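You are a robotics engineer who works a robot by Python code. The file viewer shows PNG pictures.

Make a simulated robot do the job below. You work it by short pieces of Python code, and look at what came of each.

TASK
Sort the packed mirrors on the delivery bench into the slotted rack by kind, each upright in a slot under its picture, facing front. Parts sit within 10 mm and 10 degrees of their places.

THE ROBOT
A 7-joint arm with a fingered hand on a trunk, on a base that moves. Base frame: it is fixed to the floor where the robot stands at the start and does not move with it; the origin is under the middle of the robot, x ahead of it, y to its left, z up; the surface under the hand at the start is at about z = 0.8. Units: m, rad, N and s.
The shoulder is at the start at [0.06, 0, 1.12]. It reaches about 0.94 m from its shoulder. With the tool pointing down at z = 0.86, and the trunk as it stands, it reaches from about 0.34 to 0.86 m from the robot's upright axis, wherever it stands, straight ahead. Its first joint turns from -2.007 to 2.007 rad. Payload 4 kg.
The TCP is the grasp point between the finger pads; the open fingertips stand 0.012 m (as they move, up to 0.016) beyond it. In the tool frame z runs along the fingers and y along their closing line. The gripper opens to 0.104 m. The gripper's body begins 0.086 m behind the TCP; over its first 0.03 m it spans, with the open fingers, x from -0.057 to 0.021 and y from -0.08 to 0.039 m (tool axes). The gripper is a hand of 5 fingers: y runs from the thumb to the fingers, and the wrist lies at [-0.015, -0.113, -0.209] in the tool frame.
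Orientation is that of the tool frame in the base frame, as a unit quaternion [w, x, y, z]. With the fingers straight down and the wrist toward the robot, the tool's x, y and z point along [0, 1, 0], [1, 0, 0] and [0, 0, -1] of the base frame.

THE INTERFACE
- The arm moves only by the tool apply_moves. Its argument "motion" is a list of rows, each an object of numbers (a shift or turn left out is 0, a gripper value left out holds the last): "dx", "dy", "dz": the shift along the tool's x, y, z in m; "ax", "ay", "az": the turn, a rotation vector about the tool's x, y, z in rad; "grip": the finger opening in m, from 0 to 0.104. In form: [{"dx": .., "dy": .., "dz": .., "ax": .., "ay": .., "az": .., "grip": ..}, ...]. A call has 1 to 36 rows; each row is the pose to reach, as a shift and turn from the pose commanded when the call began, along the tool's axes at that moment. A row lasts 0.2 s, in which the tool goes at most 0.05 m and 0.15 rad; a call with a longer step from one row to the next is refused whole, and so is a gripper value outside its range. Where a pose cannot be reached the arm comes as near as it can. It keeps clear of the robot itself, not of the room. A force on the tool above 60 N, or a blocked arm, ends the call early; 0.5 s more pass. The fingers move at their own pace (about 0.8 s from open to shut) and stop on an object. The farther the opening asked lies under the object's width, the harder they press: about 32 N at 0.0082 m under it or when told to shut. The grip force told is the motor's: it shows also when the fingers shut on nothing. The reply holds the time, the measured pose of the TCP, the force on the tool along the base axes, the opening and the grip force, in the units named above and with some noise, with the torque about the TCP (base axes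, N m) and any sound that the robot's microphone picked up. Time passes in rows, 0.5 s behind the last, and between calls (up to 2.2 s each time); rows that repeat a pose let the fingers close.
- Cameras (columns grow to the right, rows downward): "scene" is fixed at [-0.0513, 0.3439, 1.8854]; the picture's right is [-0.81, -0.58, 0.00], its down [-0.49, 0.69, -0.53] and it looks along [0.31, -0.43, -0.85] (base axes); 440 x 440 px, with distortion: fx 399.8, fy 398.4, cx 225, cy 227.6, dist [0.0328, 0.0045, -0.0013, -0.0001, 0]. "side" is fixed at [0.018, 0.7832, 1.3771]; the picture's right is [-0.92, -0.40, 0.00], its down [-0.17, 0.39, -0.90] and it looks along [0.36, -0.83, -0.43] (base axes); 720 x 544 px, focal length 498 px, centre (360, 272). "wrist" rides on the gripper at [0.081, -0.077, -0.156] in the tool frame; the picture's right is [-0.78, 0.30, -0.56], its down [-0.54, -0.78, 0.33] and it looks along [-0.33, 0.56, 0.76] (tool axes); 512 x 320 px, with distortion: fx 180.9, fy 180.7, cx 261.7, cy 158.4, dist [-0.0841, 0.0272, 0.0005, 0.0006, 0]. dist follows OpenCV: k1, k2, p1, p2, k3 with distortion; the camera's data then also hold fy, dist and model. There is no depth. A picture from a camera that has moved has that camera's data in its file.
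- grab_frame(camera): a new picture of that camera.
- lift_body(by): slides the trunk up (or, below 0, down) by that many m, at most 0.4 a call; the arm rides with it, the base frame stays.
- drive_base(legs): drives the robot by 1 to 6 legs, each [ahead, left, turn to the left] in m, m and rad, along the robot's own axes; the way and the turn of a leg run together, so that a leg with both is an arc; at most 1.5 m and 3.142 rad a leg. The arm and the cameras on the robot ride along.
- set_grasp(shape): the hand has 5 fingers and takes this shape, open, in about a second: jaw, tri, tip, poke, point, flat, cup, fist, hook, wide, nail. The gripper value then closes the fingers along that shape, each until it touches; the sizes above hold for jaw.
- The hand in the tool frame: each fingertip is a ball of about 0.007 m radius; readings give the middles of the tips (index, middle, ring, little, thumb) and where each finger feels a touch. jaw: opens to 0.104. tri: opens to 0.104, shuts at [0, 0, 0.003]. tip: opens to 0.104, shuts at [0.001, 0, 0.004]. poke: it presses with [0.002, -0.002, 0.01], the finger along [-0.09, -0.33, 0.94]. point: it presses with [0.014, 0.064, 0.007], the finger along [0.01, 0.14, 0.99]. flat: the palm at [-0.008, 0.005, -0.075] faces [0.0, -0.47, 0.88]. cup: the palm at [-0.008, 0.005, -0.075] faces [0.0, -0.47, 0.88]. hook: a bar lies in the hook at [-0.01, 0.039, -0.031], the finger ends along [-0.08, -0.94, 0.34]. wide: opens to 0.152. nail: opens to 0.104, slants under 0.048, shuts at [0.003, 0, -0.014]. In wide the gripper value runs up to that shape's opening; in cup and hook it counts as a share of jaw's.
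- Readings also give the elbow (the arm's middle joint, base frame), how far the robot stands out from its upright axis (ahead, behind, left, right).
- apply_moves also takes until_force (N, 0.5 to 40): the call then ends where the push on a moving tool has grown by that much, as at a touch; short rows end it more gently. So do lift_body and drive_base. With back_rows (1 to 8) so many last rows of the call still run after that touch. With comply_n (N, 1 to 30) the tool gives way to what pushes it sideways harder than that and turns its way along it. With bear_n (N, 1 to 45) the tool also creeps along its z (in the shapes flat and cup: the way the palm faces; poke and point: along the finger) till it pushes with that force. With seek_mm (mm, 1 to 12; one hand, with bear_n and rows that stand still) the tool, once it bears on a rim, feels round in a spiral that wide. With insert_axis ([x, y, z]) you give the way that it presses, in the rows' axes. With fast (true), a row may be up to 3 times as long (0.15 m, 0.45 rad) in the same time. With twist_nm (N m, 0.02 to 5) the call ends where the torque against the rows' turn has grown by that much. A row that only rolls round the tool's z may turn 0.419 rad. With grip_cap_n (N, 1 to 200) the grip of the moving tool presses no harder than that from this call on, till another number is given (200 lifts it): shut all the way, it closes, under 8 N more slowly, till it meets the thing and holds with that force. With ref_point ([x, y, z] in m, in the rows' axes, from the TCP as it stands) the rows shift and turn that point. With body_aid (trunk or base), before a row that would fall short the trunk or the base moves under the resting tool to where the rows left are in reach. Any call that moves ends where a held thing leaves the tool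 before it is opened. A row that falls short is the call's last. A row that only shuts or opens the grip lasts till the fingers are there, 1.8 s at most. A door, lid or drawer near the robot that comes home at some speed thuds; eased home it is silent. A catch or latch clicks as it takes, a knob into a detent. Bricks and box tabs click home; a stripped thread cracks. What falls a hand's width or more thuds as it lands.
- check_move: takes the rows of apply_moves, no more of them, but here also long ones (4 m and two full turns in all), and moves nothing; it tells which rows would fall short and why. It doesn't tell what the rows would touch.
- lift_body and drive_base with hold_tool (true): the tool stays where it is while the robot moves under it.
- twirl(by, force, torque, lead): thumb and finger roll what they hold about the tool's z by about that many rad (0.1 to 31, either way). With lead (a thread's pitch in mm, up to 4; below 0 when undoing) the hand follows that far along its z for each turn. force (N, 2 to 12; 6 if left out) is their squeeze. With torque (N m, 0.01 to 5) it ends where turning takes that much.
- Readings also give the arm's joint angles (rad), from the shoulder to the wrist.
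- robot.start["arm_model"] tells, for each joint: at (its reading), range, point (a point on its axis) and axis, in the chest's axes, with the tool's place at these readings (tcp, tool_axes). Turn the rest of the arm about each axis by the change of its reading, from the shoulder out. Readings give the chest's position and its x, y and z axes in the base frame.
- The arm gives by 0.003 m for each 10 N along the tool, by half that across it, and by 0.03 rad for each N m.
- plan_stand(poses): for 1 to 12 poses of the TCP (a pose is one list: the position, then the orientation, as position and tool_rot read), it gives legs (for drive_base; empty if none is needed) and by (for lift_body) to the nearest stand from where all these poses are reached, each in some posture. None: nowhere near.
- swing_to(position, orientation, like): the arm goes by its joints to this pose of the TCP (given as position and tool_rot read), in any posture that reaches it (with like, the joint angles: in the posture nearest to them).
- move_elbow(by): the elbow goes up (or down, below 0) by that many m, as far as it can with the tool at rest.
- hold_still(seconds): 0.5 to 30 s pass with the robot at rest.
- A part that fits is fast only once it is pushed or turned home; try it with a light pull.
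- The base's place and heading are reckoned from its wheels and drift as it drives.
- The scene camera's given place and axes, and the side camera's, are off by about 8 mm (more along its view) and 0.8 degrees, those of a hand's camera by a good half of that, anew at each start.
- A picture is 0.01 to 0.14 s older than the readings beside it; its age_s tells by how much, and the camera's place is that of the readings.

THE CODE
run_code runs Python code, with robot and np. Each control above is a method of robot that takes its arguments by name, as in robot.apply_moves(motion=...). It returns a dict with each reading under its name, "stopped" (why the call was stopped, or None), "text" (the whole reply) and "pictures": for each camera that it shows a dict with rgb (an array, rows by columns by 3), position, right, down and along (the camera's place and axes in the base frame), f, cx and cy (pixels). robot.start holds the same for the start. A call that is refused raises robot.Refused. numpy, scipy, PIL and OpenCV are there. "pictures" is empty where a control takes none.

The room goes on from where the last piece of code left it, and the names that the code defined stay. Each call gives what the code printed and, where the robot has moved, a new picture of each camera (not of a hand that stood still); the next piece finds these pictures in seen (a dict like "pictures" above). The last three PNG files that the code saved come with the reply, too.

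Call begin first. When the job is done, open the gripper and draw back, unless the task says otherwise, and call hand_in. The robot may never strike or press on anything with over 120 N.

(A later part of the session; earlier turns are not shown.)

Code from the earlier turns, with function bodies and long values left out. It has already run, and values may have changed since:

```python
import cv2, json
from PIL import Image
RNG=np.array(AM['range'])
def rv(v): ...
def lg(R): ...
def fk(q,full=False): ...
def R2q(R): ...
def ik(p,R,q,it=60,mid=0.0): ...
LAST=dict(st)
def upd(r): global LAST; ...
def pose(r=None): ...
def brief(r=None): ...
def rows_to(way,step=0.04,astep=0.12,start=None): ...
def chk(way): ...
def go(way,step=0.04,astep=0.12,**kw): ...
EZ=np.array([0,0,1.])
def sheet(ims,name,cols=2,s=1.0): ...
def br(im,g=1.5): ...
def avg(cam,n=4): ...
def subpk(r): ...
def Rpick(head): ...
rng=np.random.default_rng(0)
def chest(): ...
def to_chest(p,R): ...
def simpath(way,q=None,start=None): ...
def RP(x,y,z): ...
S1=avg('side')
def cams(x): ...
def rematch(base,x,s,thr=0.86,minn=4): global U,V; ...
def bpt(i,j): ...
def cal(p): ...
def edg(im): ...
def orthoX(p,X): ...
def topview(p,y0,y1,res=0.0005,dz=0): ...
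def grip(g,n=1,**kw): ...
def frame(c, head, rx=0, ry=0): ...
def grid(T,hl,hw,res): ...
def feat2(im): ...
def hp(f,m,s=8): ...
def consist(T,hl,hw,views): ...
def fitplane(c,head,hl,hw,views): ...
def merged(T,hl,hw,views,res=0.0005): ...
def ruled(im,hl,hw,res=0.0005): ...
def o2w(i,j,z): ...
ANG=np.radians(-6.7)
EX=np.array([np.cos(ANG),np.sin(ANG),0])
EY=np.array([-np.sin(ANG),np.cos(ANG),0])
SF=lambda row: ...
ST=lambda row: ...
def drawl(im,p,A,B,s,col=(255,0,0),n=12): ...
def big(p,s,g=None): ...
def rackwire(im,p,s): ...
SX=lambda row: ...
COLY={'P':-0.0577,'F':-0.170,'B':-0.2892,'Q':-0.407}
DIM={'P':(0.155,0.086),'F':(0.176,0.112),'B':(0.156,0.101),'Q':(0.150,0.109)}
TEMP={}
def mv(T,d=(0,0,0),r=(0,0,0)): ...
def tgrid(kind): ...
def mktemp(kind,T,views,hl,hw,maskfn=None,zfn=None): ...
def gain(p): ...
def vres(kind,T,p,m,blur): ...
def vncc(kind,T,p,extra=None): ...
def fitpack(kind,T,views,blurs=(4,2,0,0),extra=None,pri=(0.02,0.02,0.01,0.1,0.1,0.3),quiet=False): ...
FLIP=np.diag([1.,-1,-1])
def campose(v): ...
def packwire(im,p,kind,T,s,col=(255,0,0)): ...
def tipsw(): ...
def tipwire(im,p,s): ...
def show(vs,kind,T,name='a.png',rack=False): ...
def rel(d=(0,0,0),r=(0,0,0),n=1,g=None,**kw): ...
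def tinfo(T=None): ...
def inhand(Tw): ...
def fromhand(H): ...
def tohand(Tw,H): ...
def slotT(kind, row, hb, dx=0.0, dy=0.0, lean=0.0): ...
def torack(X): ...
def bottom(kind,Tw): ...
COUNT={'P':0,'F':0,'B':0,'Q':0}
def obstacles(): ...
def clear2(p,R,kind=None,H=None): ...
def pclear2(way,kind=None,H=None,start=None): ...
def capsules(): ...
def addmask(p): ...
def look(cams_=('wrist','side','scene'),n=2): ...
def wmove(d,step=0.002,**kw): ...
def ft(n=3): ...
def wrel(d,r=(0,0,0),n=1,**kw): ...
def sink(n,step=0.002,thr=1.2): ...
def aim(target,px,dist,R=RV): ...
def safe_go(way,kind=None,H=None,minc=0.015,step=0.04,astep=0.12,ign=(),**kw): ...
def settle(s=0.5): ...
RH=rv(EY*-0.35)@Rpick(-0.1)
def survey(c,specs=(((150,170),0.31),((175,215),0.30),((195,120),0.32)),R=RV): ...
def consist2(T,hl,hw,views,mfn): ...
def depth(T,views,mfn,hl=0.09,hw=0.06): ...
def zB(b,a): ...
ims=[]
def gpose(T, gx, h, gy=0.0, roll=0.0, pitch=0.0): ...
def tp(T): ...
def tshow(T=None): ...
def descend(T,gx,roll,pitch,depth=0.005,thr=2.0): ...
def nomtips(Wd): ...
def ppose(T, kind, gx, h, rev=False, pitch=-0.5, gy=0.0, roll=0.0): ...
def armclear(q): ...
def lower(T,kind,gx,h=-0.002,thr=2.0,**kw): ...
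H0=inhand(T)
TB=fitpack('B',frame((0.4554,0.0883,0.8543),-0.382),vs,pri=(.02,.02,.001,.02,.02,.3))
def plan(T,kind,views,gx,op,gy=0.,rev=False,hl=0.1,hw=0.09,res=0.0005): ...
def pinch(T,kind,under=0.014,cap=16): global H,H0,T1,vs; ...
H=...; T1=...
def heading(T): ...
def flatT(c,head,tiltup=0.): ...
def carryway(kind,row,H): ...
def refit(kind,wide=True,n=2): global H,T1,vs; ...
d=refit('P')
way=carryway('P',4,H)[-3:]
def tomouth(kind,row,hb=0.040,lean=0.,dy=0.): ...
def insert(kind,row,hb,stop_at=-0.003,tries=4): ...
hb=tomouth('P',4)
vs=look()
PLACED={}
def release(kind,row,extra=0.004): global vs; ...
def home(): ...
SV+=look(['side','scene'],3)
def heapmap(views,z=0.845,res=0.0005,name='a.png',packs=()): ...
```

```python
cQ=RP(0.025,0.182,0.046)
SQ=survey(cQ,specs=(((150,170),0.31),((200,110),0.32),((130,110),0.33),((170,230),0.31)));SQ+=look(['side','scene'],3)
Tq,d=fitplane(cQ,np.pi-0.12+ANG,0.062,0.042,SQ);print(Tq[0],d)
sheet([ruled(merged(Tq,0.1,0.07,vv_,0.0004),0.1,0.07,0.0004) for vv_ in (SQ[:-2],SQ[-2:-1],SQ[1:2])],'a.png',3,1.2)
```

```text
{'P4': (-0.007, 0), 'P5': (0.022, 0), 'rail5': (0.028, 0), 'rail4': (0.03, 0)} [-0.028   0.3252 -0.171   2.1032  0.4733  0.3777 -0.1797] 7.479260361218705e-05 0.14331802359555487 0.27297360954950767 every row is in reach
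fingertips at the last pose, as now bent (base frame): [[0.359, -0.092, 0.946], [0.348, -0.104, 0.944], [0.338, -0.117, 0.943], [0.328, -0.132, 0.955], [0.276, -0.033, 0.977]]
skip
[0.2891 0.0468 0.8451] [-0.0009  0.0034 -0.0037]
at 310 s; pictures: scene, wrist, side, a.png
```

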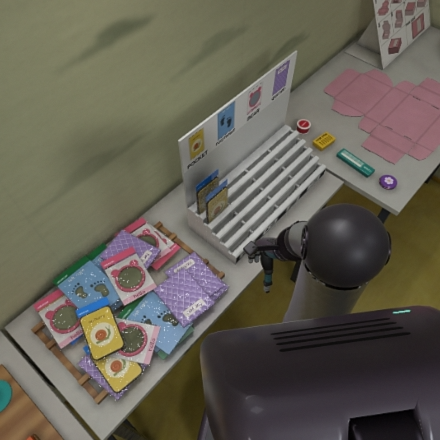

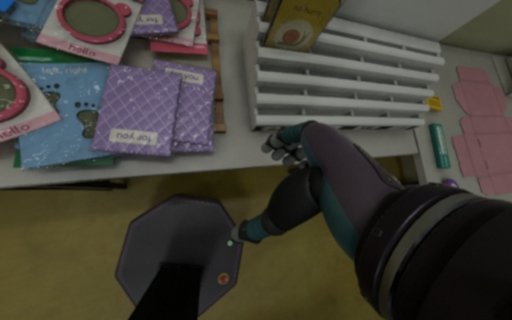

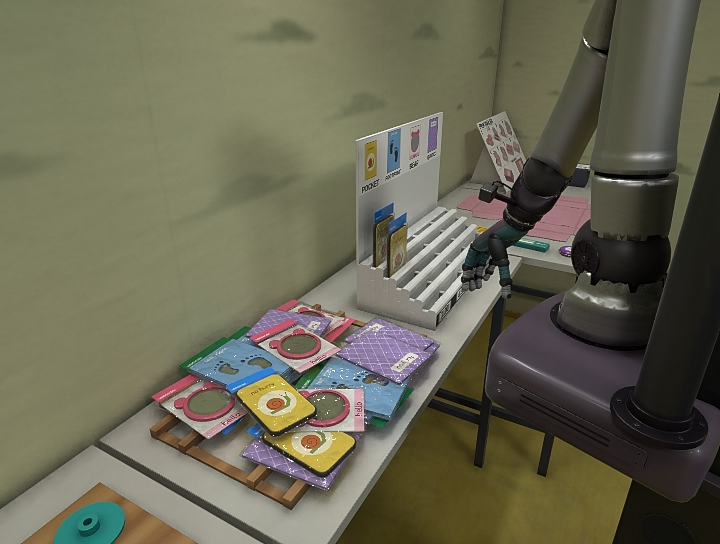

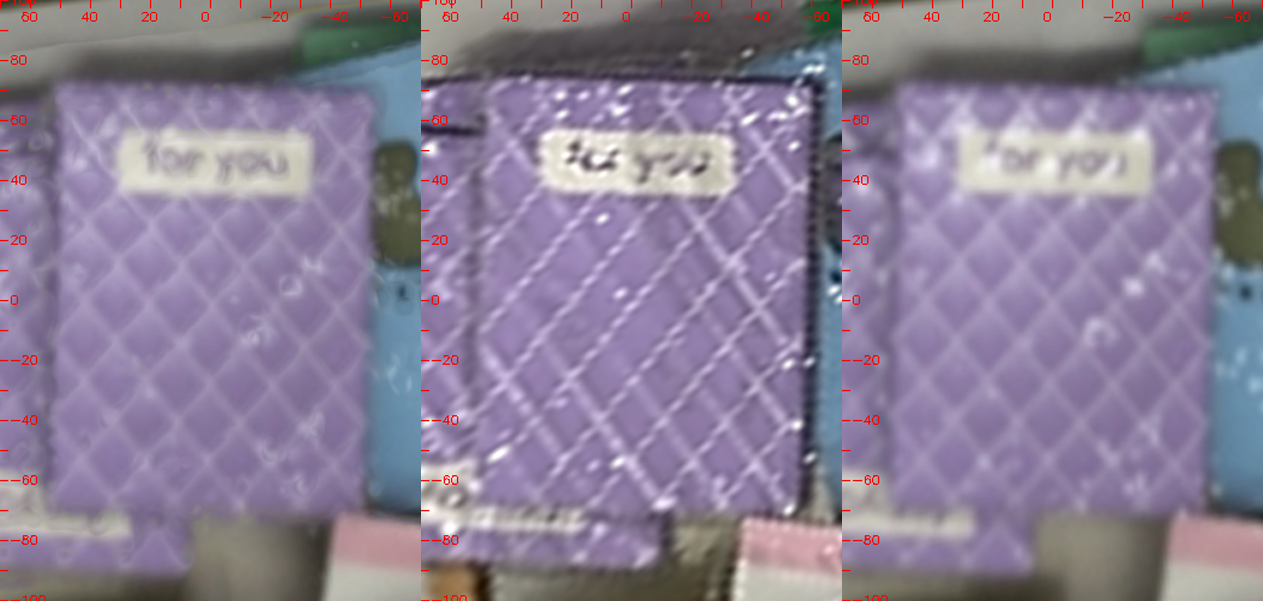

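```python
Tq2=mv(Tq,(0.0003,-0.001,0.0008),(0,0,-0.018))
DIM['Q']=(0.147,0.108)
mktemp('Q',Tq2,SQ[:-2],0.071,0.052,zfn=lambda b,a:0*a-0.0008)
KIND='Q';T=fitpack('Q',Tq2,SQ);gx=0.005
way=[(RP(0.06,0.17,0.22),Rpick(1.4)),ppose(T,'Q',gx,0.12,pitch=-0.6),ppose(T,'Q',gx,0.08,pitch=-0.6)]
print(pclear2(way),simpath(way+[ppose(T,'Q',gx,0.0,pitch=-0.6)]));r=chk(way+[ppose(T,'Q',gx,0.0,pitch=-0.6)])
```

```text
Q c [0.289  0.0481 0.8456] head 2.888 n [ 0.005 -0.003  1.   ] ncc [(0.73, 1.0), (0.93, 1.0), (0.91, 1.0), (0.7, 1.0), (0.76, 1.0)]
{'heap': (0.047, 2), 'P4': (0.08, 0), 'rail1': (0.087, 0), 'rail2': (0.089, 0)} (array([ 1.1567,  1.2635,  0.9978,  2.3851,  0.4907, -0.1324, -3.001 ]), np.float64(0.00897730754434748), np.float64(0.1005223604679118), np.float64(0.0))
every row is in reach
fingertips at the last pose, as now bent (base frame): [[0.298, 0.099, 0.845], [0.311, 0.095, 0.855], [0.322, 0.091, 0.866], [0.325, 0.087, 0.887], [0.272, -0.004, 0.845]]
at 310 s; pictures: scene, wrist, side
```

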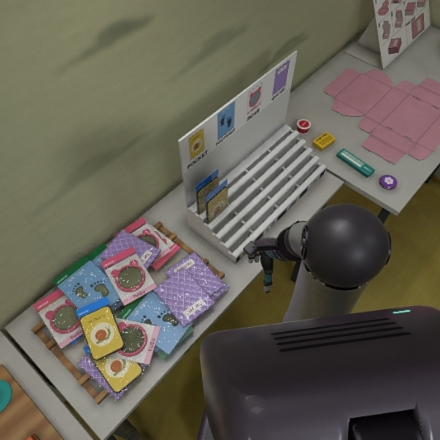

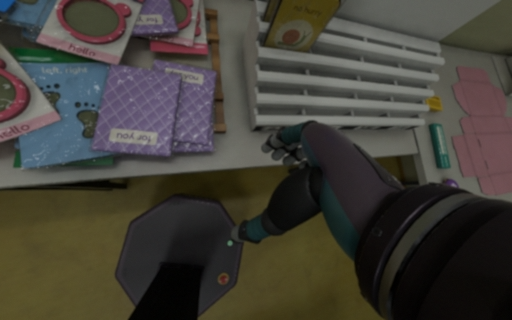

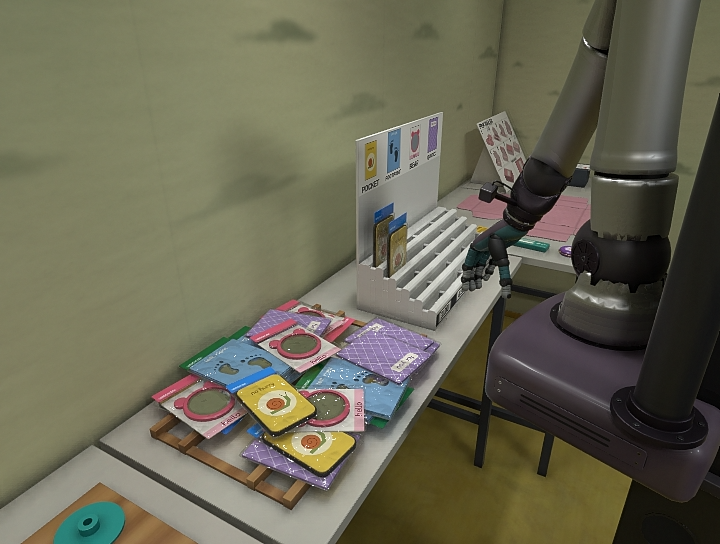

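```python
def simscore(way,kind=None,H=None,skip=0):
    q=np.array(LAST['joint angles']);pa,Ra=pose();mm=9;ac=9;jump=0;tot=0
    for w in way:
        pb,Rb=np.array(w[0],float),w[1];d=lg(Ra.T@Rb)
        n=max(1,int(np.ceil(np.linalg.norm(pb-pa)/0.05)),int(np.ceil(np.linalg.norm(d)/0.15)))
        for s in np.linspace(0,1,n+1)[1:]:
            q2,e=ik(*to_chest(pa+(pb-pa)*s,Ra@rv(d*s)),q,8)
            if e>0.002: return -9,q
            jump=max(jump,np.abs(q2-q).max());tot+=np.abs(q2-q).sum();q=q2;mm=min(mm,np.minimum(q-RNG[:,0],RNG[:,1]-q).min())
        ac=min(ac,armclear(q));pa,Ra=pb,Rb
    if ac<0.03: return -8,q
    mf=np.minimum(q-RNG[:,0],RNG[:,1]-q).min()
    return min(mm,0.25)*2+min(mf,0.4)+0.5*min(abs(q[5]),0.5)-max(0,jump-0.35)-0.012*tot,q
def findway(tail,head=(),kind=None,H=None,N=70,minc=0.02,zr=(0.2,0.28)):
    head=list(head);pa,Ra=head[-1] if head else pose();pb,Rb=tail[0];d=lg(Ra.T@Rb);cand=[]
    for k in range(N):
        if k==0: mids=[]
        else:
            dd=d
            if np.linalg.norm(d)>2.0 and k%2: dd=d*(1-2*np.pi/np.linalg.norm(d))
            ss=[0.5] if np.linalg.norm(dd)<1.6 else [0.33,0.67]
            mids=[(RP(rng.uniform(0.04,0.2),rng.uniform(0.13,0.33),rng.uniform(*zr)),Ra@rv(dd*s)@rv(rng.normal(size=3)*0.25)) for s in ss]
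        c=pclear2(mids+[tail[0]],kind,H,start=(pa,Ra));c0=clear2(pa,Ra,kind,H);c1=clear2(pb,Rb,kind,H)
        if any(v[0]<min(minc,c0[k_]-0.001,c1[k_]-0.001) for k_,v in c.items()): continue
        way=head+mids+list(tail);s,q=simscore(way)
        if s>-5: cand.append((s,head+mids,q))
    cand.sort(key=lambda t:-t[0])
    for s,pre,q in cand[:6]:
        r=robot.check_move(motion=rows_to(pre+list(tail),0.15,0.4))
        if 'every row is in reach' in r['text']:
            print('way score %.2f'%s,q.round(2),len(cand));return pre
        print('robot says',r['text'][:200])
    raise RuntimeError('no way')
def approach(T,kind,gx,op=None,**kw):
    global vs
    kw.setdefault('pitch',-0.6)
    tail=[ppose(T,kind,gx,h,**kw) for h in(0.10,0.04,0.0)]
    pre=findway(tail)
    safe_go(pre+tail[:1],ign=('heap',),minc=0.012);grip(op or DIM[kind][1]+0.010);settle();v1=look(['wrist'])
    safe_go(tail[1:2],ign=('heap',),minc=0.012);settle();vs=look()
    return v1+vs
nv=approach(T,'Q',gx);T=fitpack('Q',T,SQ+nv);brief();print(tp(T)[[0,4]]);show(vs[:2],'Q',T)
```

```text
way score 0.72 [0.22 0.76 0.06 2.39 1.91 0.84 2.31] 49
Q c [0.289  0.0481 0.8458] head 2.888 n [ 0.005 -0.004  1.   ] ncc [(0.74, 1.0), (0.92, 1.0), (0.91, 1.0), (0.7, 1.0), (0.76, 1.0), (0.82, 1.0), (0.73, 0.98), (0.69, 0.74), (0.74, 0.33)]
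t 321.1 p [0.2861, 0.048, 0.8874] q [0.289, 0.142, 0.946, -0.026] F [-0.7, 0.1, 0.6] T [-0.01, -0.01, -0.01] w 0.1185 gf 0.1 stop None J [0.232, 0.581, 0.073, 2.421, 1.784, 0.796, 2.498]
[[ 0.0058 -0.0647  0.0409]
 [ 0.0064  0.0667  0.0411]]
at 321 s; pictures: scene, wrist, side, a.png
```

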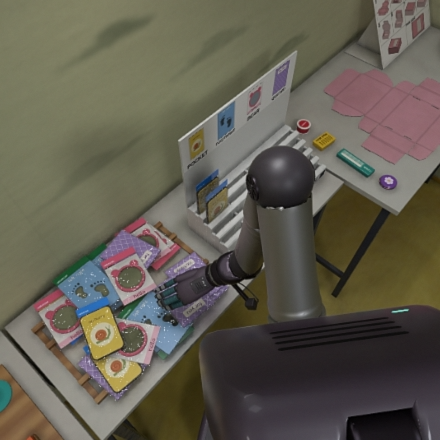

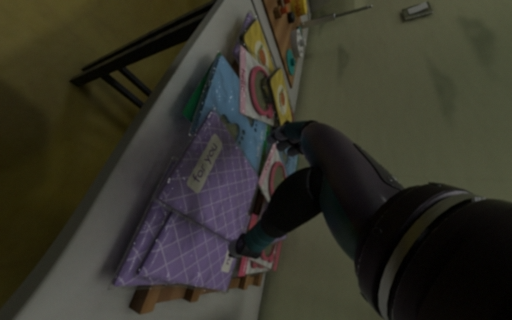

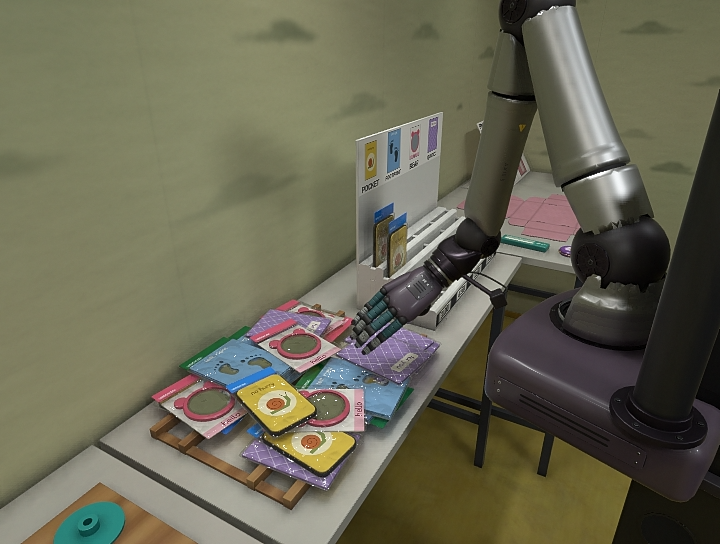

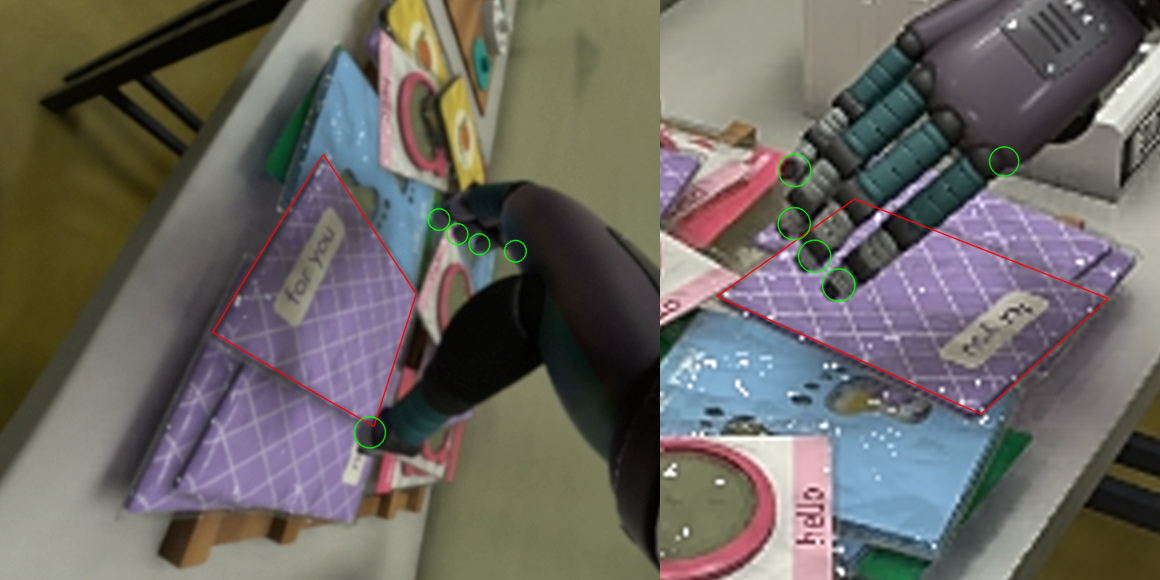

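```python
def pinch(T,kind,under=0.020,cap=16,slide=(0,0)):
    global H0,H,T1,vs
    hh=tp(T)[[0,4],2]
    assert hh.max()<0.0035,hh
    grip(DIM[kind][1]-under,grip_cap_n=cap);settle(1.0);tshow(T);H0=inhand(T)
    for i in range(3):
        wrel(T[1][:,2]*(0.002 if i<2 else 0.005));settle();tshow()
        if i==1 and np.any(slide): wrel(T[1]@np.array([*slide,0]),n=4)
    if LAST['grip_force']<2: print('LOST');return False
    wrel(EZ*0.02,n=3);settle(2.0);tshow()
    H=H0;refit(kind)
    return True
grip(0.114)
lower(T,'Q',gx,h=-0.003,pitch=-0.6,thr=2.0)
ok=pinch(T,'Q',slide=(0.01,0));show(vs[:2],'Q',T1)
```

```text
free w0.1141 g0.0 Fz0.8 i 63.4,0.3 | m 64.1,0.6 | r 63.7,-2.7 | t -65.5,-1.2 >-2.9,6.1 h[-3.4  6.3 18.1 -1.9]
w0.1008 g16.3 Fz6.5 i 60.5,1.9 >-4.1,-1.9 | m 55.1,3.8 >2.9,8.2 | r 49.7,0.3 | t -59.1,2.5 >5.0,-2.2 h[-1.4  6.4 18.  -2. ]
in hand: centre [-2.3 -2.3  2.7] rot [ 0.027  0.603 -0.043]
w0.1009 g16.0 Fz2.8 i 60.5,1.9 >-4.1,-0.9 | m 55.1,3.8 >2.2,8.0 | r 49.7,0.3 | t -58.7,2.0 >4.8,-3.3 
w0.0936 g16.0 Fz6.2 i 53.3,4.1 >6.1,5.3 | m 48.2,5.0 | r 49.7,0.3 | t -40.7,6.0 >6.1,-0.6 
w0.0880 g0.1 Fz-0.2 i 51.0,3.6 | m 51.2,3.9 | r 51.0,0.3 | t -52.1,2.5 
LOST
at 335 s; pictures: scene, wrist, side, a.png
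```

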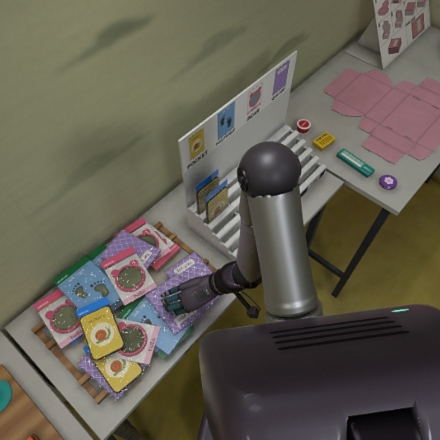

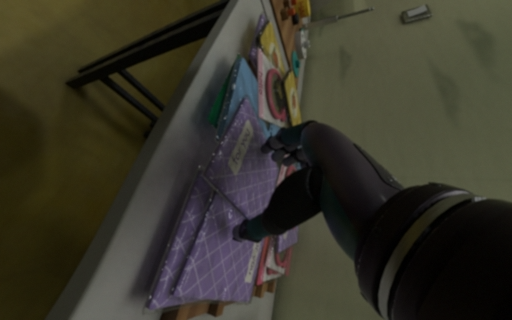

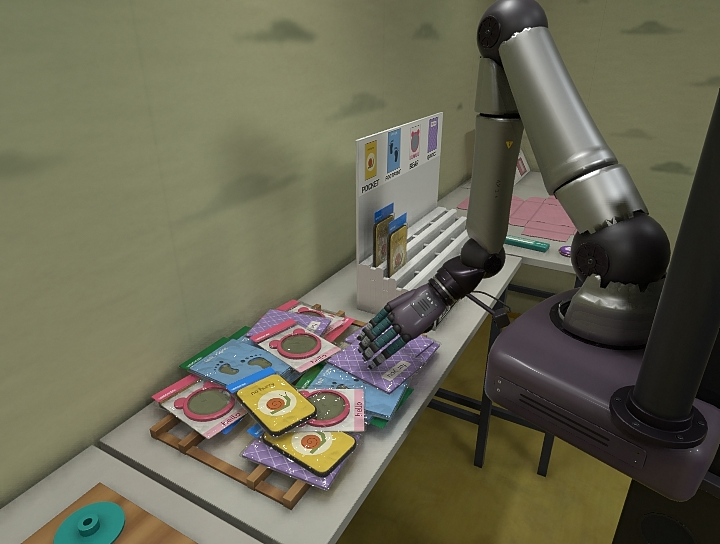

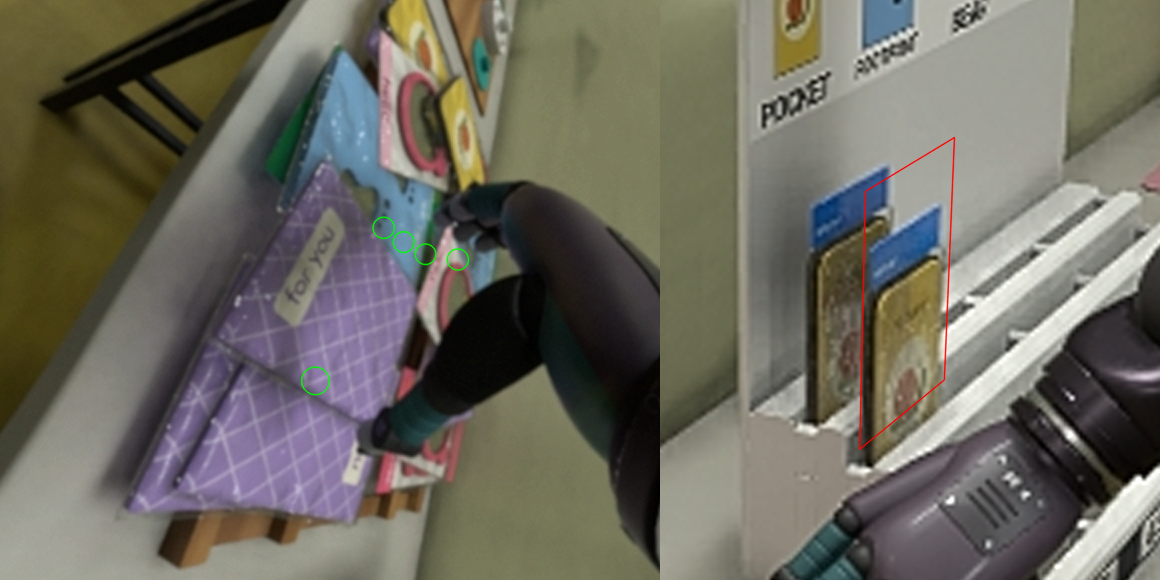

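```python
wrel(EZ*0.02,n=2);grip(0.118);wrel(EZ*0.06,n=3);settle();vs=look()
def search(kind,T,views,dxy=0.024,dh=0.2,extra=None):
    best=[]
    for h in np.arange(-dh,dh+1e-6,0.1):
        for a in np.arange(-dxy,dxy+1e-6,0.006):
            for b in np.arange(-dxy,dxy+1e-6,0.006):
                Tt=mv(T,(a,b,0),(0,0,h));s=0
                for v in views:
                    t=TEMP[kind];im,m=orthoX(v,(Tt[0]+t['pts']@Tt[1].T)[::3,::3]);m=(m>0)&t['mask'][::3,::3]
                    if m.sum()<100: continue
                    l=np.log(cv2.GaussianBlur(br(im,gain(v)),(0,0),1).astype(np.float32)+12);g=l.mean(2,keepdims=True);f=np.concatenate([(l-g)*1.5,g*0.7],2)
                    if 'lo' not in t: t['lo']=cv2.GaussianBlur(t['f'],(0,0),3)[::3,::3]
                    A=f[m]-f[m].mean(0);B=t['lo'][m]-t['lo'][m].mean(0)
                    s+=(A*B).sum()/np.linalg.norm(A)/np.linalg.norm(B)*m.mean()
                best.append((s,Tt))
    best.sort(key=lambda t:-t[0]);return best[0][1]
def relocate(kind,T,views,**kw):
    T=search(kind,T,views,**kw);return fitpack(kind,T,views,pri=(.02,.02,.003,.04,.04,.3))
T=relocate('Q',T,vs);print(torack(T[0]))
show(vs[:2],'Q',T)
```

```text
Q c [0.2946 0.0759 0.8454] head 2.857 n [0.009 0.001 1.   ] ncc [(0.77, 1.0), (0.69, 1.0), (0.69, 0.53)]
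[0.0272 0.2115 0.0454]
at 339 s; pictures: scene, wrist, side, a.png
```

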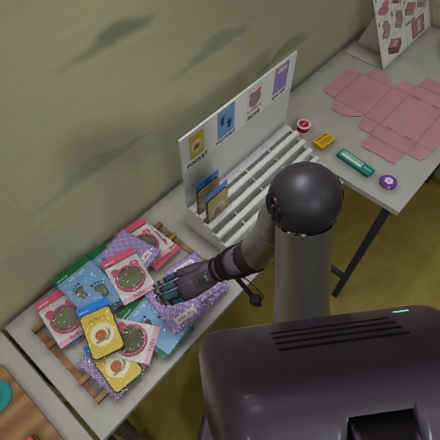

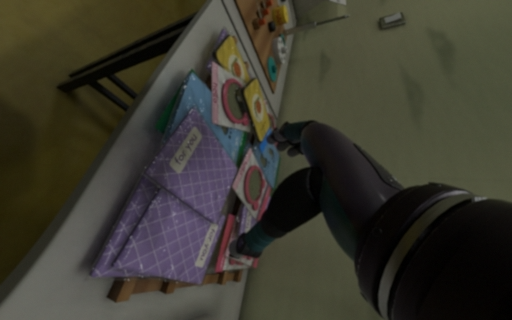

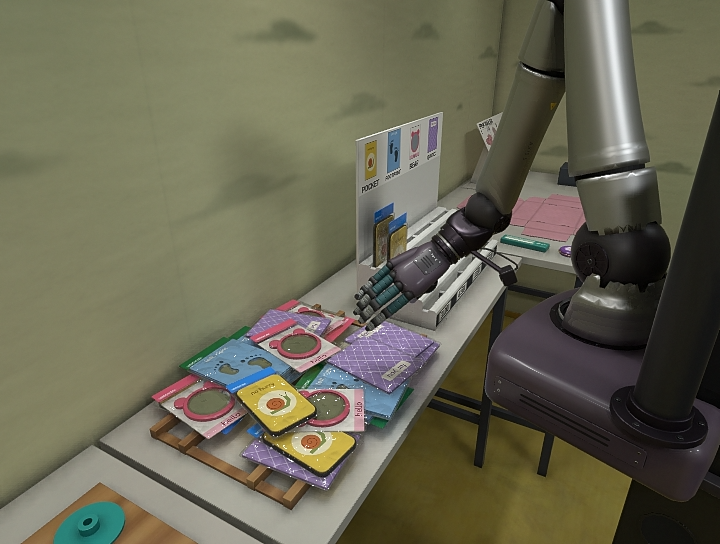

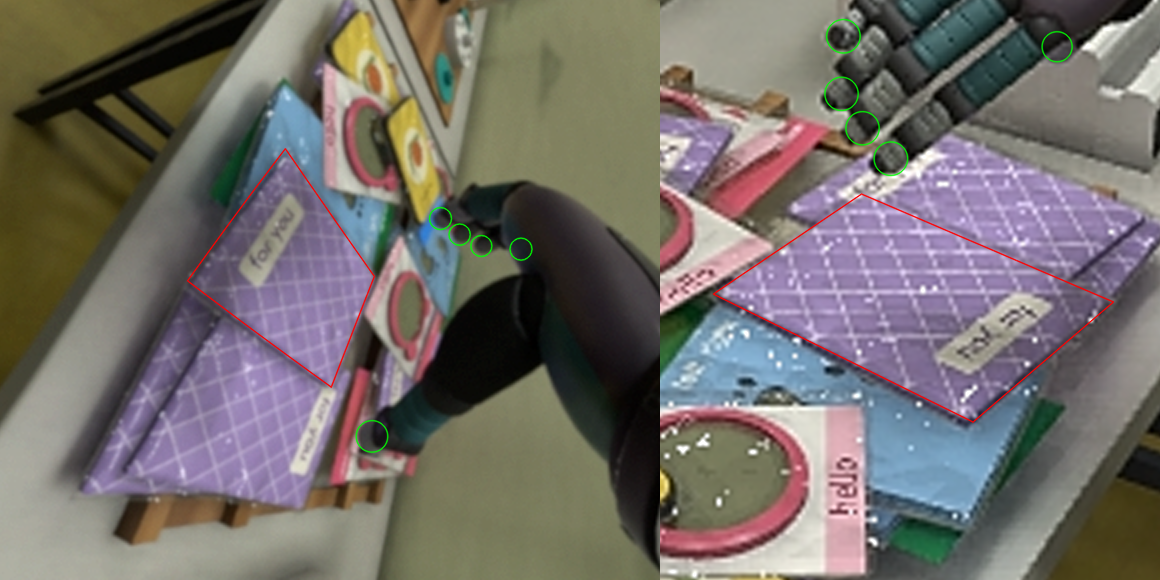

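```python
DIM['Q']=(0.148,0.110)
PITCH=-0.87
gx=-0.003
tail=[ppose(T,'Q',gx,h,pitch=PITCH) for h in(0.05,0.0)]
print(pclear2(tail),simscore(tail));r=chk(tail)
assert 'every row is in reach' in r['text']
grip(0.114);go(tail[:1]);settle();vs=look();T=fitpack('Q',T,vs,pri=(.003,.003,.001,.01,.01,.03))
lower(T,'Q',gx,h=-0.004,pitch=PITCH,thr=2.0)
ok=pinch(T,'Q',under=0.016,slide=(0.01,0));show(vs[:2],'Q',T1 if ok else T)
```

```text
{'heap': (-0.012, 1), 'rail2': (0.136, 0), 'rail3': (0.138, 0), 'rail1': (0.142, 1)} (np.float64(0.565420000081232), array([0.1681, 0.9358, 0.0997, 2.4669, 2.2777, 1.1419, 1.7926]))
every row is in reach
fingertips at the last pose, as now bent (base frame): [[0.317, 0.138, 0.846], [0.329, 0.134, 0.859], [0.336, 0.131, 0.874], [0.33, 0.13, 0.899], [0.28, 0.012, 0.846]]
Q c [0.2945 0.0757 0.8453] head 2.855 n [ 0.01  -0.001  1.   ] ncc [(0.69, 1.0), (0.69, 0.78), (0.67, 0.34)]
free w0.1144 g0.0 Fz0.1 i 63.2,0.7 | m 63.7,0.9 | r 64.2,-3.4 | t -63.6,-0.4 >-1.1,4.2 h[-2.8 10.2 25.  -3.4]
w0.0990 g16.0 Fz4.2 i 61.7,0.2 >-5.4,-1.5 | m 51.1,4.3 | r 52.6,-0.2 | t -59.6,0.9 >7.0,-2.7 h[ 0.1  8.5 24.  -1.2]
in hand: centre [ 5.3  1.2 -4.8] rot [ 0.038  0.865 -0.038]
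w0.0942 g9.4 Fz5.0 i 61.3,2.2 >-3.0,0.9 | m 46.9,4.3 | r 50.6,-0.3 | t -56.9,2.1 >4.6,-1.0 
w0.0912 g1.4 Fz5.8 i 56.8,2.0 >0.3,3.9 | m 48.8,4.0 | r 47.6,0.4 | t -53.5,2.5 >6.9,1.4 
w0.0962 g0.0 Fz1.8 i 51.3,4.7 >1.6,4.1 | m 53.6,4.1 | r 54.8,0.1 | t -55.1,2.4 
LOST
at 354 s; pictures: scene, wrist, side, a.png
```

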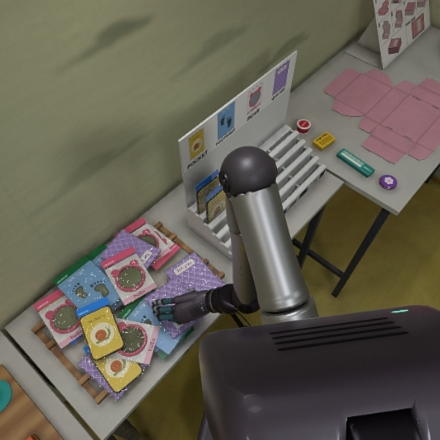

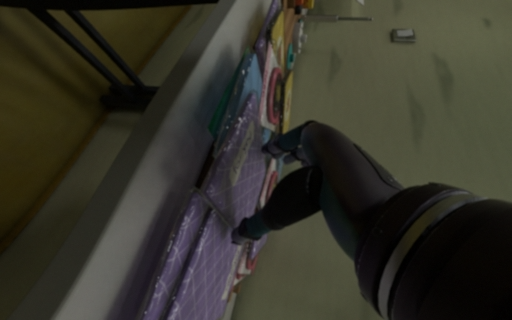

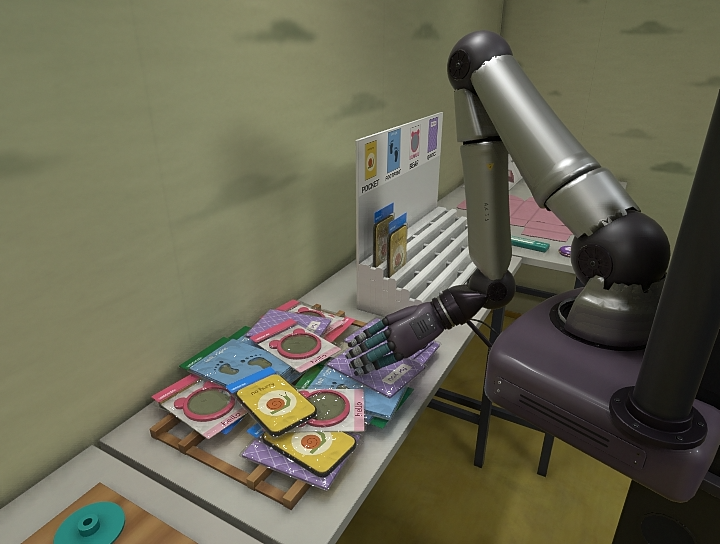

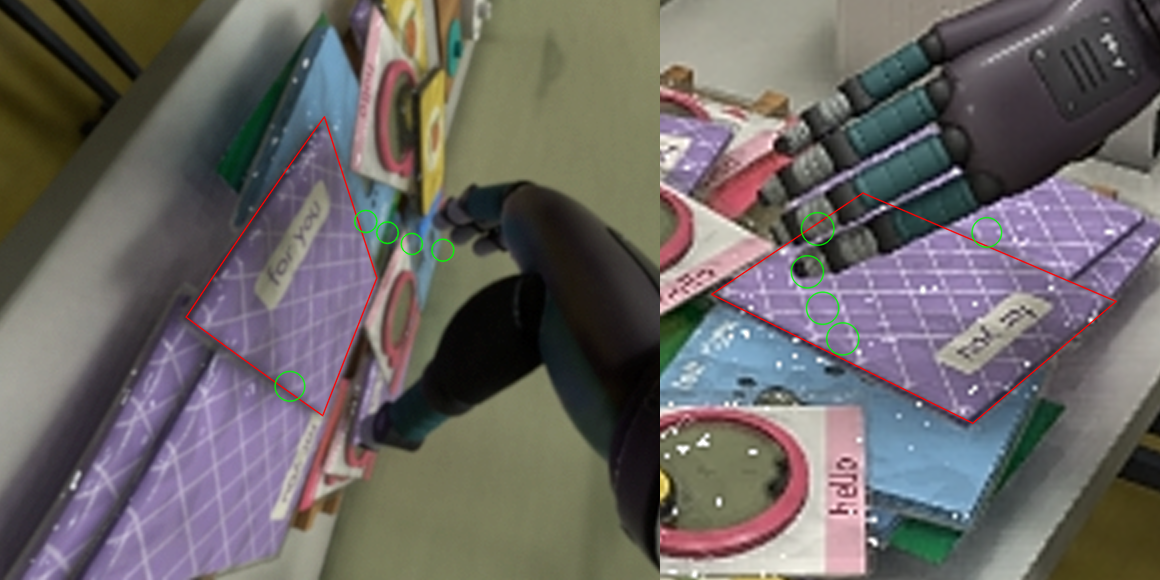

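```python
wrel(EZ*0.02,n=2);grip(0.110);wrel(EZ*0.06,n=3)
Sc=cal(S1)
pt=np.array([0.30,0.36,1.05]);xd=Sc['position']-pt;xd/=np.linalg.norm(xd)
zt=-EZ-xd*(xd@-EZ);zt/=np.linalg.norm(zt)
Rprof=np.array([xd,np.cross(zt,xd),zt]).T
pre=findway([(pt,Rprof)]);safe_go(pre+[(pt,Rprof)]);settle()
ims=[]
def prof():
    s=cal(avg('side',3));p,R=pose()
    a,b=np.meshgrid(np.arange(0.085,-0.085,-0.0004),np.arange(-0.11,0.025,0.0004))
    im,_=orthoX(s,p+R[:,0]*0.003+R[:,1]*a[...,None]+R[:,2]*b[...,None]);im=br(im,1.5).copy()
    for t in LAST['fingertips']: cv2.circle(im,(int((0.085-t[1])/0.0004),int((t[2]+0.11)/0.0004)),2,(255,0,0),-1)
    return im
for g in(0.110,0.100,0.084): grip(g);settle();ims.append(prof())
upd(robot.set_grasp(shape='jaw'))
for g in(0.04,0.02,0.006): grip(g);settle();ims.append(prof())
sheet(ims,'a.png',3,1)
```

```text
Traceback (most recent call last):
  File "code65", line 7, in <module>
    pre=findway([(pt,Rprof)]);safe_go(pre+[(pt,Rprof)]);settle()
  File "code61", line 34, in findway
    raise RuntimeError('no way')
RuntimeError: no way
at 357 s; pictures: scene, wrist, side
```

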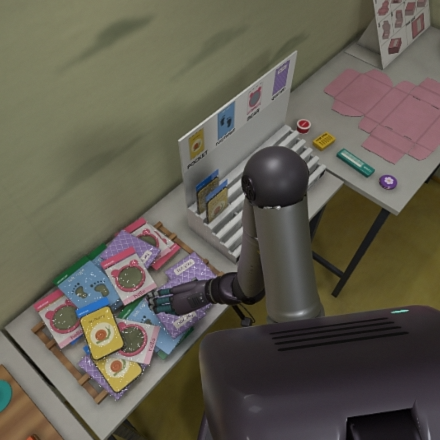

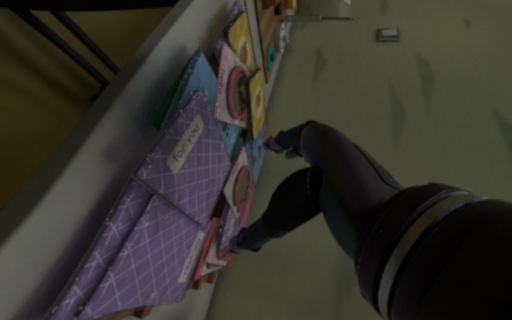

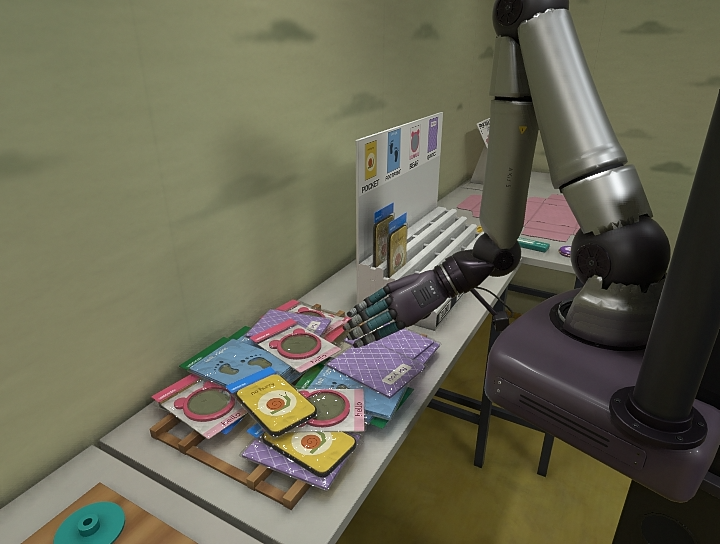

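```python
def fkw(q):
    c,A=chest();t,R=fk(q);return c+A@t,A@R
def iks(p,R,n=24):
    pl,Rl=to_chest(p,R);out=[]
    for k in range(n):
        q0=np.array([-np.arctan2(pl[1],pl[0]-0.06),0.5,0,1.8,0,0,0])+rng.normal(size=7)*np.array([.3,.2,.4,.2,1.2,.9,1.5])
        q,e=ik(pl,Rl,np.clip(q0,RNG[:,0],RNG[:,1]),40)
        if e<1e-3: out.append(q)
    return out
def margin(q): return np.minimum(q-RNG[:,0],RNG[:,1]-q).min()
def swingclear(qa,qb,kind=None,H=None):
    m=9
    for s in np.linspace(0,1,25):
        q=qa+(qb-qa)*s;p,R=fkw(q);m=min(m,min(clear2(p,R,kind,H).values()),armclear(q))
    return m
def swing(p,R,like=None,minc=0.05,after=None):
    qa=np.array(LAST['joint angles']);c=[]
    for q in ([ik(*to_chest(p,R),like)[0]] if like is not None else iks(p,R)):
        m=swingclear(qa,q);s=min(margin(q),0.7)-0.35*abs(q[2])-0.15*abs(q[4])+0.4*min(abs(q[5]),0.6)
        if after is not None:
            q2,e,ac,mm=simpath(after,q=q,start=(p,R));s+=2*min(mm,0.3)-(5 if e>0.002 or ac<0.02 else 0)
        if m>minc: c.append((s,m,q))
    c.sort(key=lambda t:-t[0]);s,m,q=c[0];print('swing',round(s,2),round(m,3),q.round(2))
    r=upd(robot.swing_to(position=[float(v) for v in p],orientation=R2q(R),like=[float(v) for v in q]))
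    if r['stopped']: brief();raise RuntimeError(r['stopped'])
    return r
p,R=pose()
safe_go([(np.array([0.33,0.12,1.0]),R),(np.array([0.36,0.2,1.1]),R@rv([0,0.5,0]))]);brief()
print([ (q.round(2).tolist()) for q in iks(pt,Rprof,8)])
```

```text
t 360.2 p [0.3624, 0.2014, 1.1009] q [0.177, 0.154, 0.972, -0.006] F [-0.2, -0.6, 0.0] T [-0.01, -0.02, 0.03] w 0.1076 gf 0.0 stop None J [0.822, 0.841, 1.789, 2.042, 2.335, -0.646, 2.585]
[[-0.89, 0.26, -0.2, 2.08, -1.81, -0.7, 2.02], [0.37, 0.72, 1.38, 2.08, 2.85, -0.28, -2.96], [-0.05, 0.33, 0.75, 2.08, 1.05, 0.47, -0.96], [0.38, 0.75, 1.41, 2.08, -0.44, 0.3, 0.31], [-0.83, 0.25, -0.14, 2.08, 1.32, 0.69, -1.12], [-0.53, 0.26, 0.2, 2.08, 1.24, 0.62, -1.08], [-1.27, 0.3, -0.63, 2.08, -1.72, -0.81, 1.99]]
at 360 s; pictures: scene, wrist, side
```

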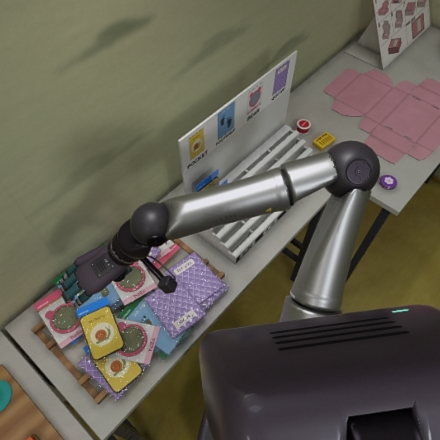

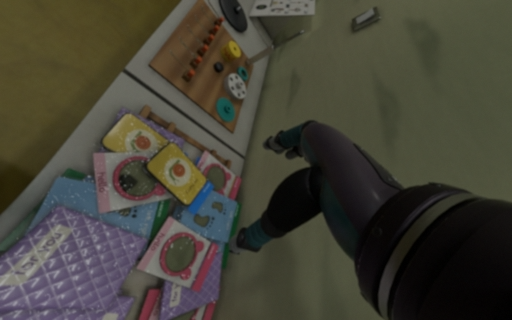

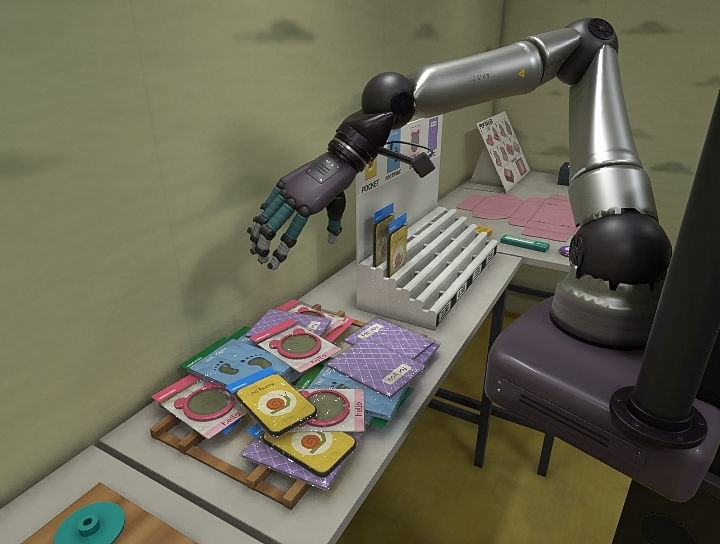

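```python
pt=np.array([0.30,0.33,1.10]);xd=Sc['position']-pt;xd/=np.linalg.norm(xd)
zt=-EZ-xd*(xd@-EZ);zt/=np.linalg.norm(zt)
Rprof=np.array([xd,np.cross(zt,xd),zt]).T
swing(pt,Rprof);settle();brief()
ims=[]
def prof():
    s=cal(avg('side',3));p,R=pose()
    a,b=np.meshgrid(np.arange(0.085,-0.085,-0.0004),np.arange(-0.11,0.025,0.0004))
    im,_=orthoX(s,p+R[:,0]*0.003+R[:,1]*a[...,None]+R[:,2]*b[...,None]);im=br(im,1.5).copy()
    for t in LAST['fingertips']: cv2.circle(im,(int((0.085-t[1])/0.0004),int((t[2]+0.11)/0.0004)),2,(255,0,0),-1)
    return im
for g in(0.106,0.097,0.081): grip(g);settle();ims.append(prof())
upd(robot.set_grasp(shape='jaw'))
for g in(0.04,0.02,0.006): grip(g);settle();ims.append(prof())
sheet(ims,'a.png',3,1)
```

```text
swing 0.47 0.126 [-0.71  0.08 -0.04  2.06  1.    0.68 -0.83]
t 366.1 p [0.3006, 0.3299, 1.1005] q [-0.212, 0.475, 0.846, 0.116] F [0.6, 0.3, -1.0] T [0.04, -0.02, 0.02] w 0.1077 gf 0.1 stop None J [-0.675, 0.08, -0.009, 2.059, 0.998, 0.684, -0.826]
at 378 s; pictures: scene, wrist, side, a.png
```

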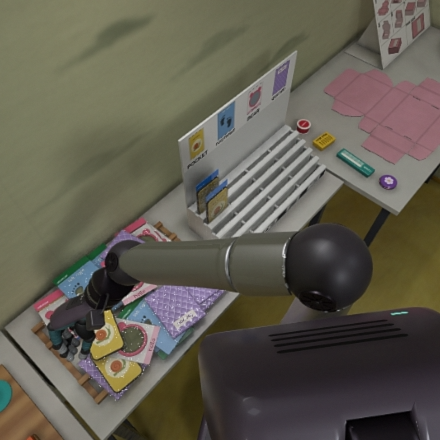

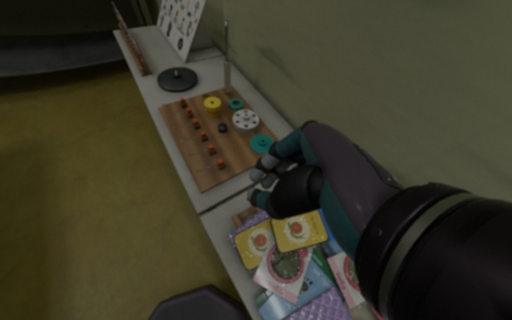

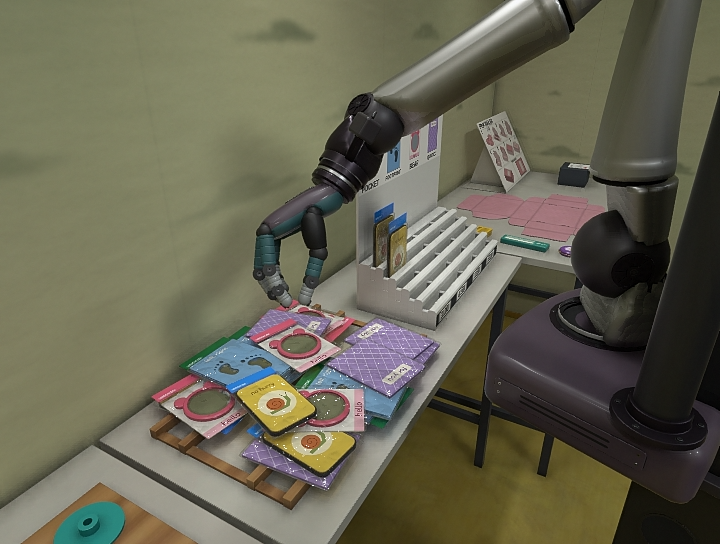

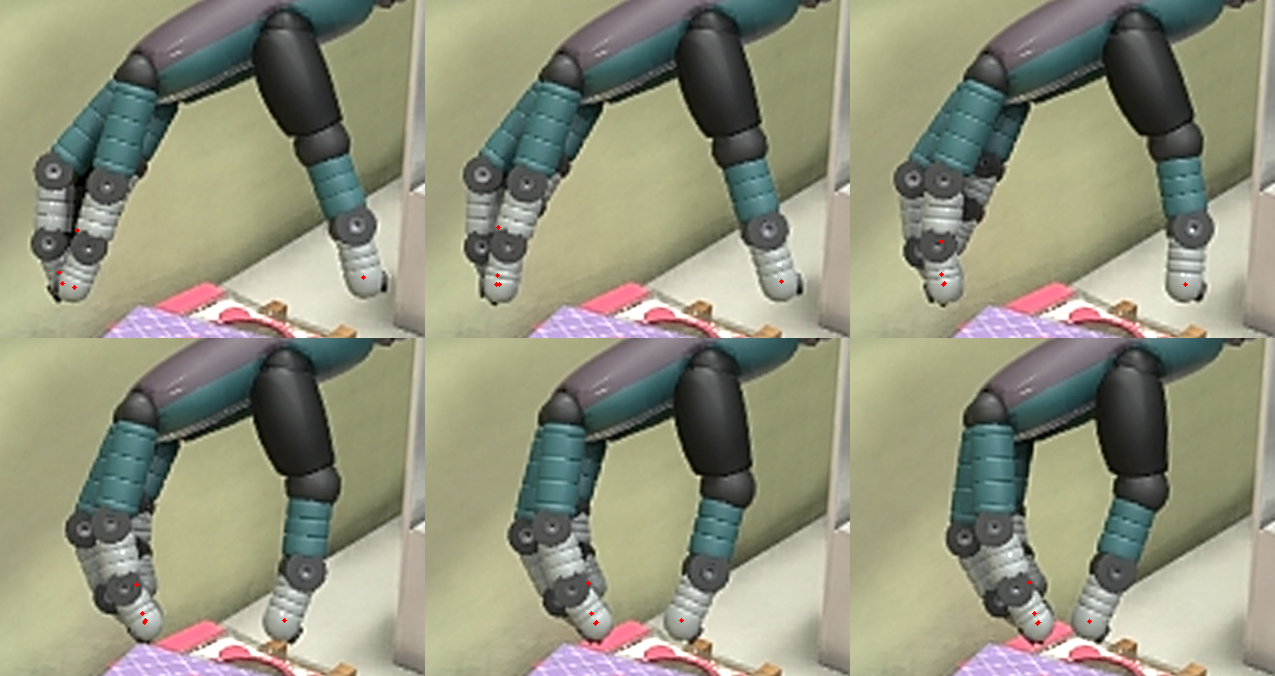

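```python
upd(robot.set_grasp(shape='wide'));grip(0.118)
KIND='B';DIM['B']=(0.157,0.103)
v0=look(['side','scene'])
T=fitpack('B',TB,SV+v0,pri=(.02,.02,.002,.03,.03,.3))
def gpose3(T,kind,gx,hi,ht,pitch=0.05,gy=0.,rev=False):
    # index tip centre hi, thumb tip centre ht over the face
    a,b=nomtips(DIM[kind][1]);R0=rv([0,pitch,0]);a=R0@a;b=R0@b
    roll=((ht-hi)-(a[2]-b[2]))/(a[1]-b[1]);Rl=rv([roll,0,0])@R0
    b=Rl@nomtips(DIM[kind][1])[1];a=Rl@nomtips(DIM[kind][1])[0]
    F_=T[1]@rv([0,0,np.pi*rev])@FLIP
    return T[0]+T[1]@np.array([gx,gy,ht])-F_@np.array([b[0],(a[1]+b[1])/2,b[2]]),F_@Rl
gx=-0.036
tail=[gpose3(T,'B',gx,h-0.006,h) for h in(0.10,0.04,0.0)]
pre=findway(tail);safe_go(pre+tail[:1],ign=('heap',),minc=0.012);settle();v1=look(['wrist'])
safe_go(tail[1:2],ign=('heap',),minc=0.012);settle();vs=look()
T=fitpack('B',T,SV+v1+vs);brief()
def plan2(T,kind,views,hl=0.1,hw=0.09,res=0.0005):
    im=ruled(merged(T,hl,hw,views,res),hl,hw,res)
    def px(x_,y_): return (int((hw-y_)/res),int((hl-x_)/res))
    L,Wd=DIM[kind];cv2.rectangle(im,px(L/2,Wd/2),px(-L/2,-Wd/2),(255,0,0),1)
    for t in tp(T)[[0,1,2,4]]: cv2.circle(im,px(t[0],t[1]),int(0.007/res),(0,255,0),1)
    return im
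sheet([plan2(T,'B',SQ[:3]),plan2(T,'B',v0[:1])],'a.png',2,1)
```

```text
B c [0.4551 0.0883 0.8545] head -0.382 n [-0.004  0.013  1.   ] ncc [(0.92, 1.0), (0.86, 1.0), (0.92, 1.0), (0.81, 1.0), (0.92, 0.69), (0.81, 1.0), (0.87, 0.1)]
way score 1.04 [-1.15  1.09 -0.76  1.53  0.15  1.02  2.08] 33
B c [0.4551 0.0883 0.8546] head -0.381 n [-0.003  0.017  1.   ] ncc [(0.92, 1.0), (0.86, 1.0), (0.92, 1.0), (0.81, 1.0), (0.91, 0.69), (0.83, 1.0), (0.87, 0.92), (0.75, 0.78), (0.87, 0.31)]
t 387.8 p [0.4226, 0.1007, 0.8931] q [-0.01, 0.981, -0.191, 0.032] F [0.1, 0.3, 0.3] T [0.02, 0.02, 0.01] w 0.1185 gf 0.1 stop None J [-1.169, 1.005, -0.803, 1.55, 0.12, 1.075, 2.049]
at 388 s; pictures: scene, wrist, side, a.png
```

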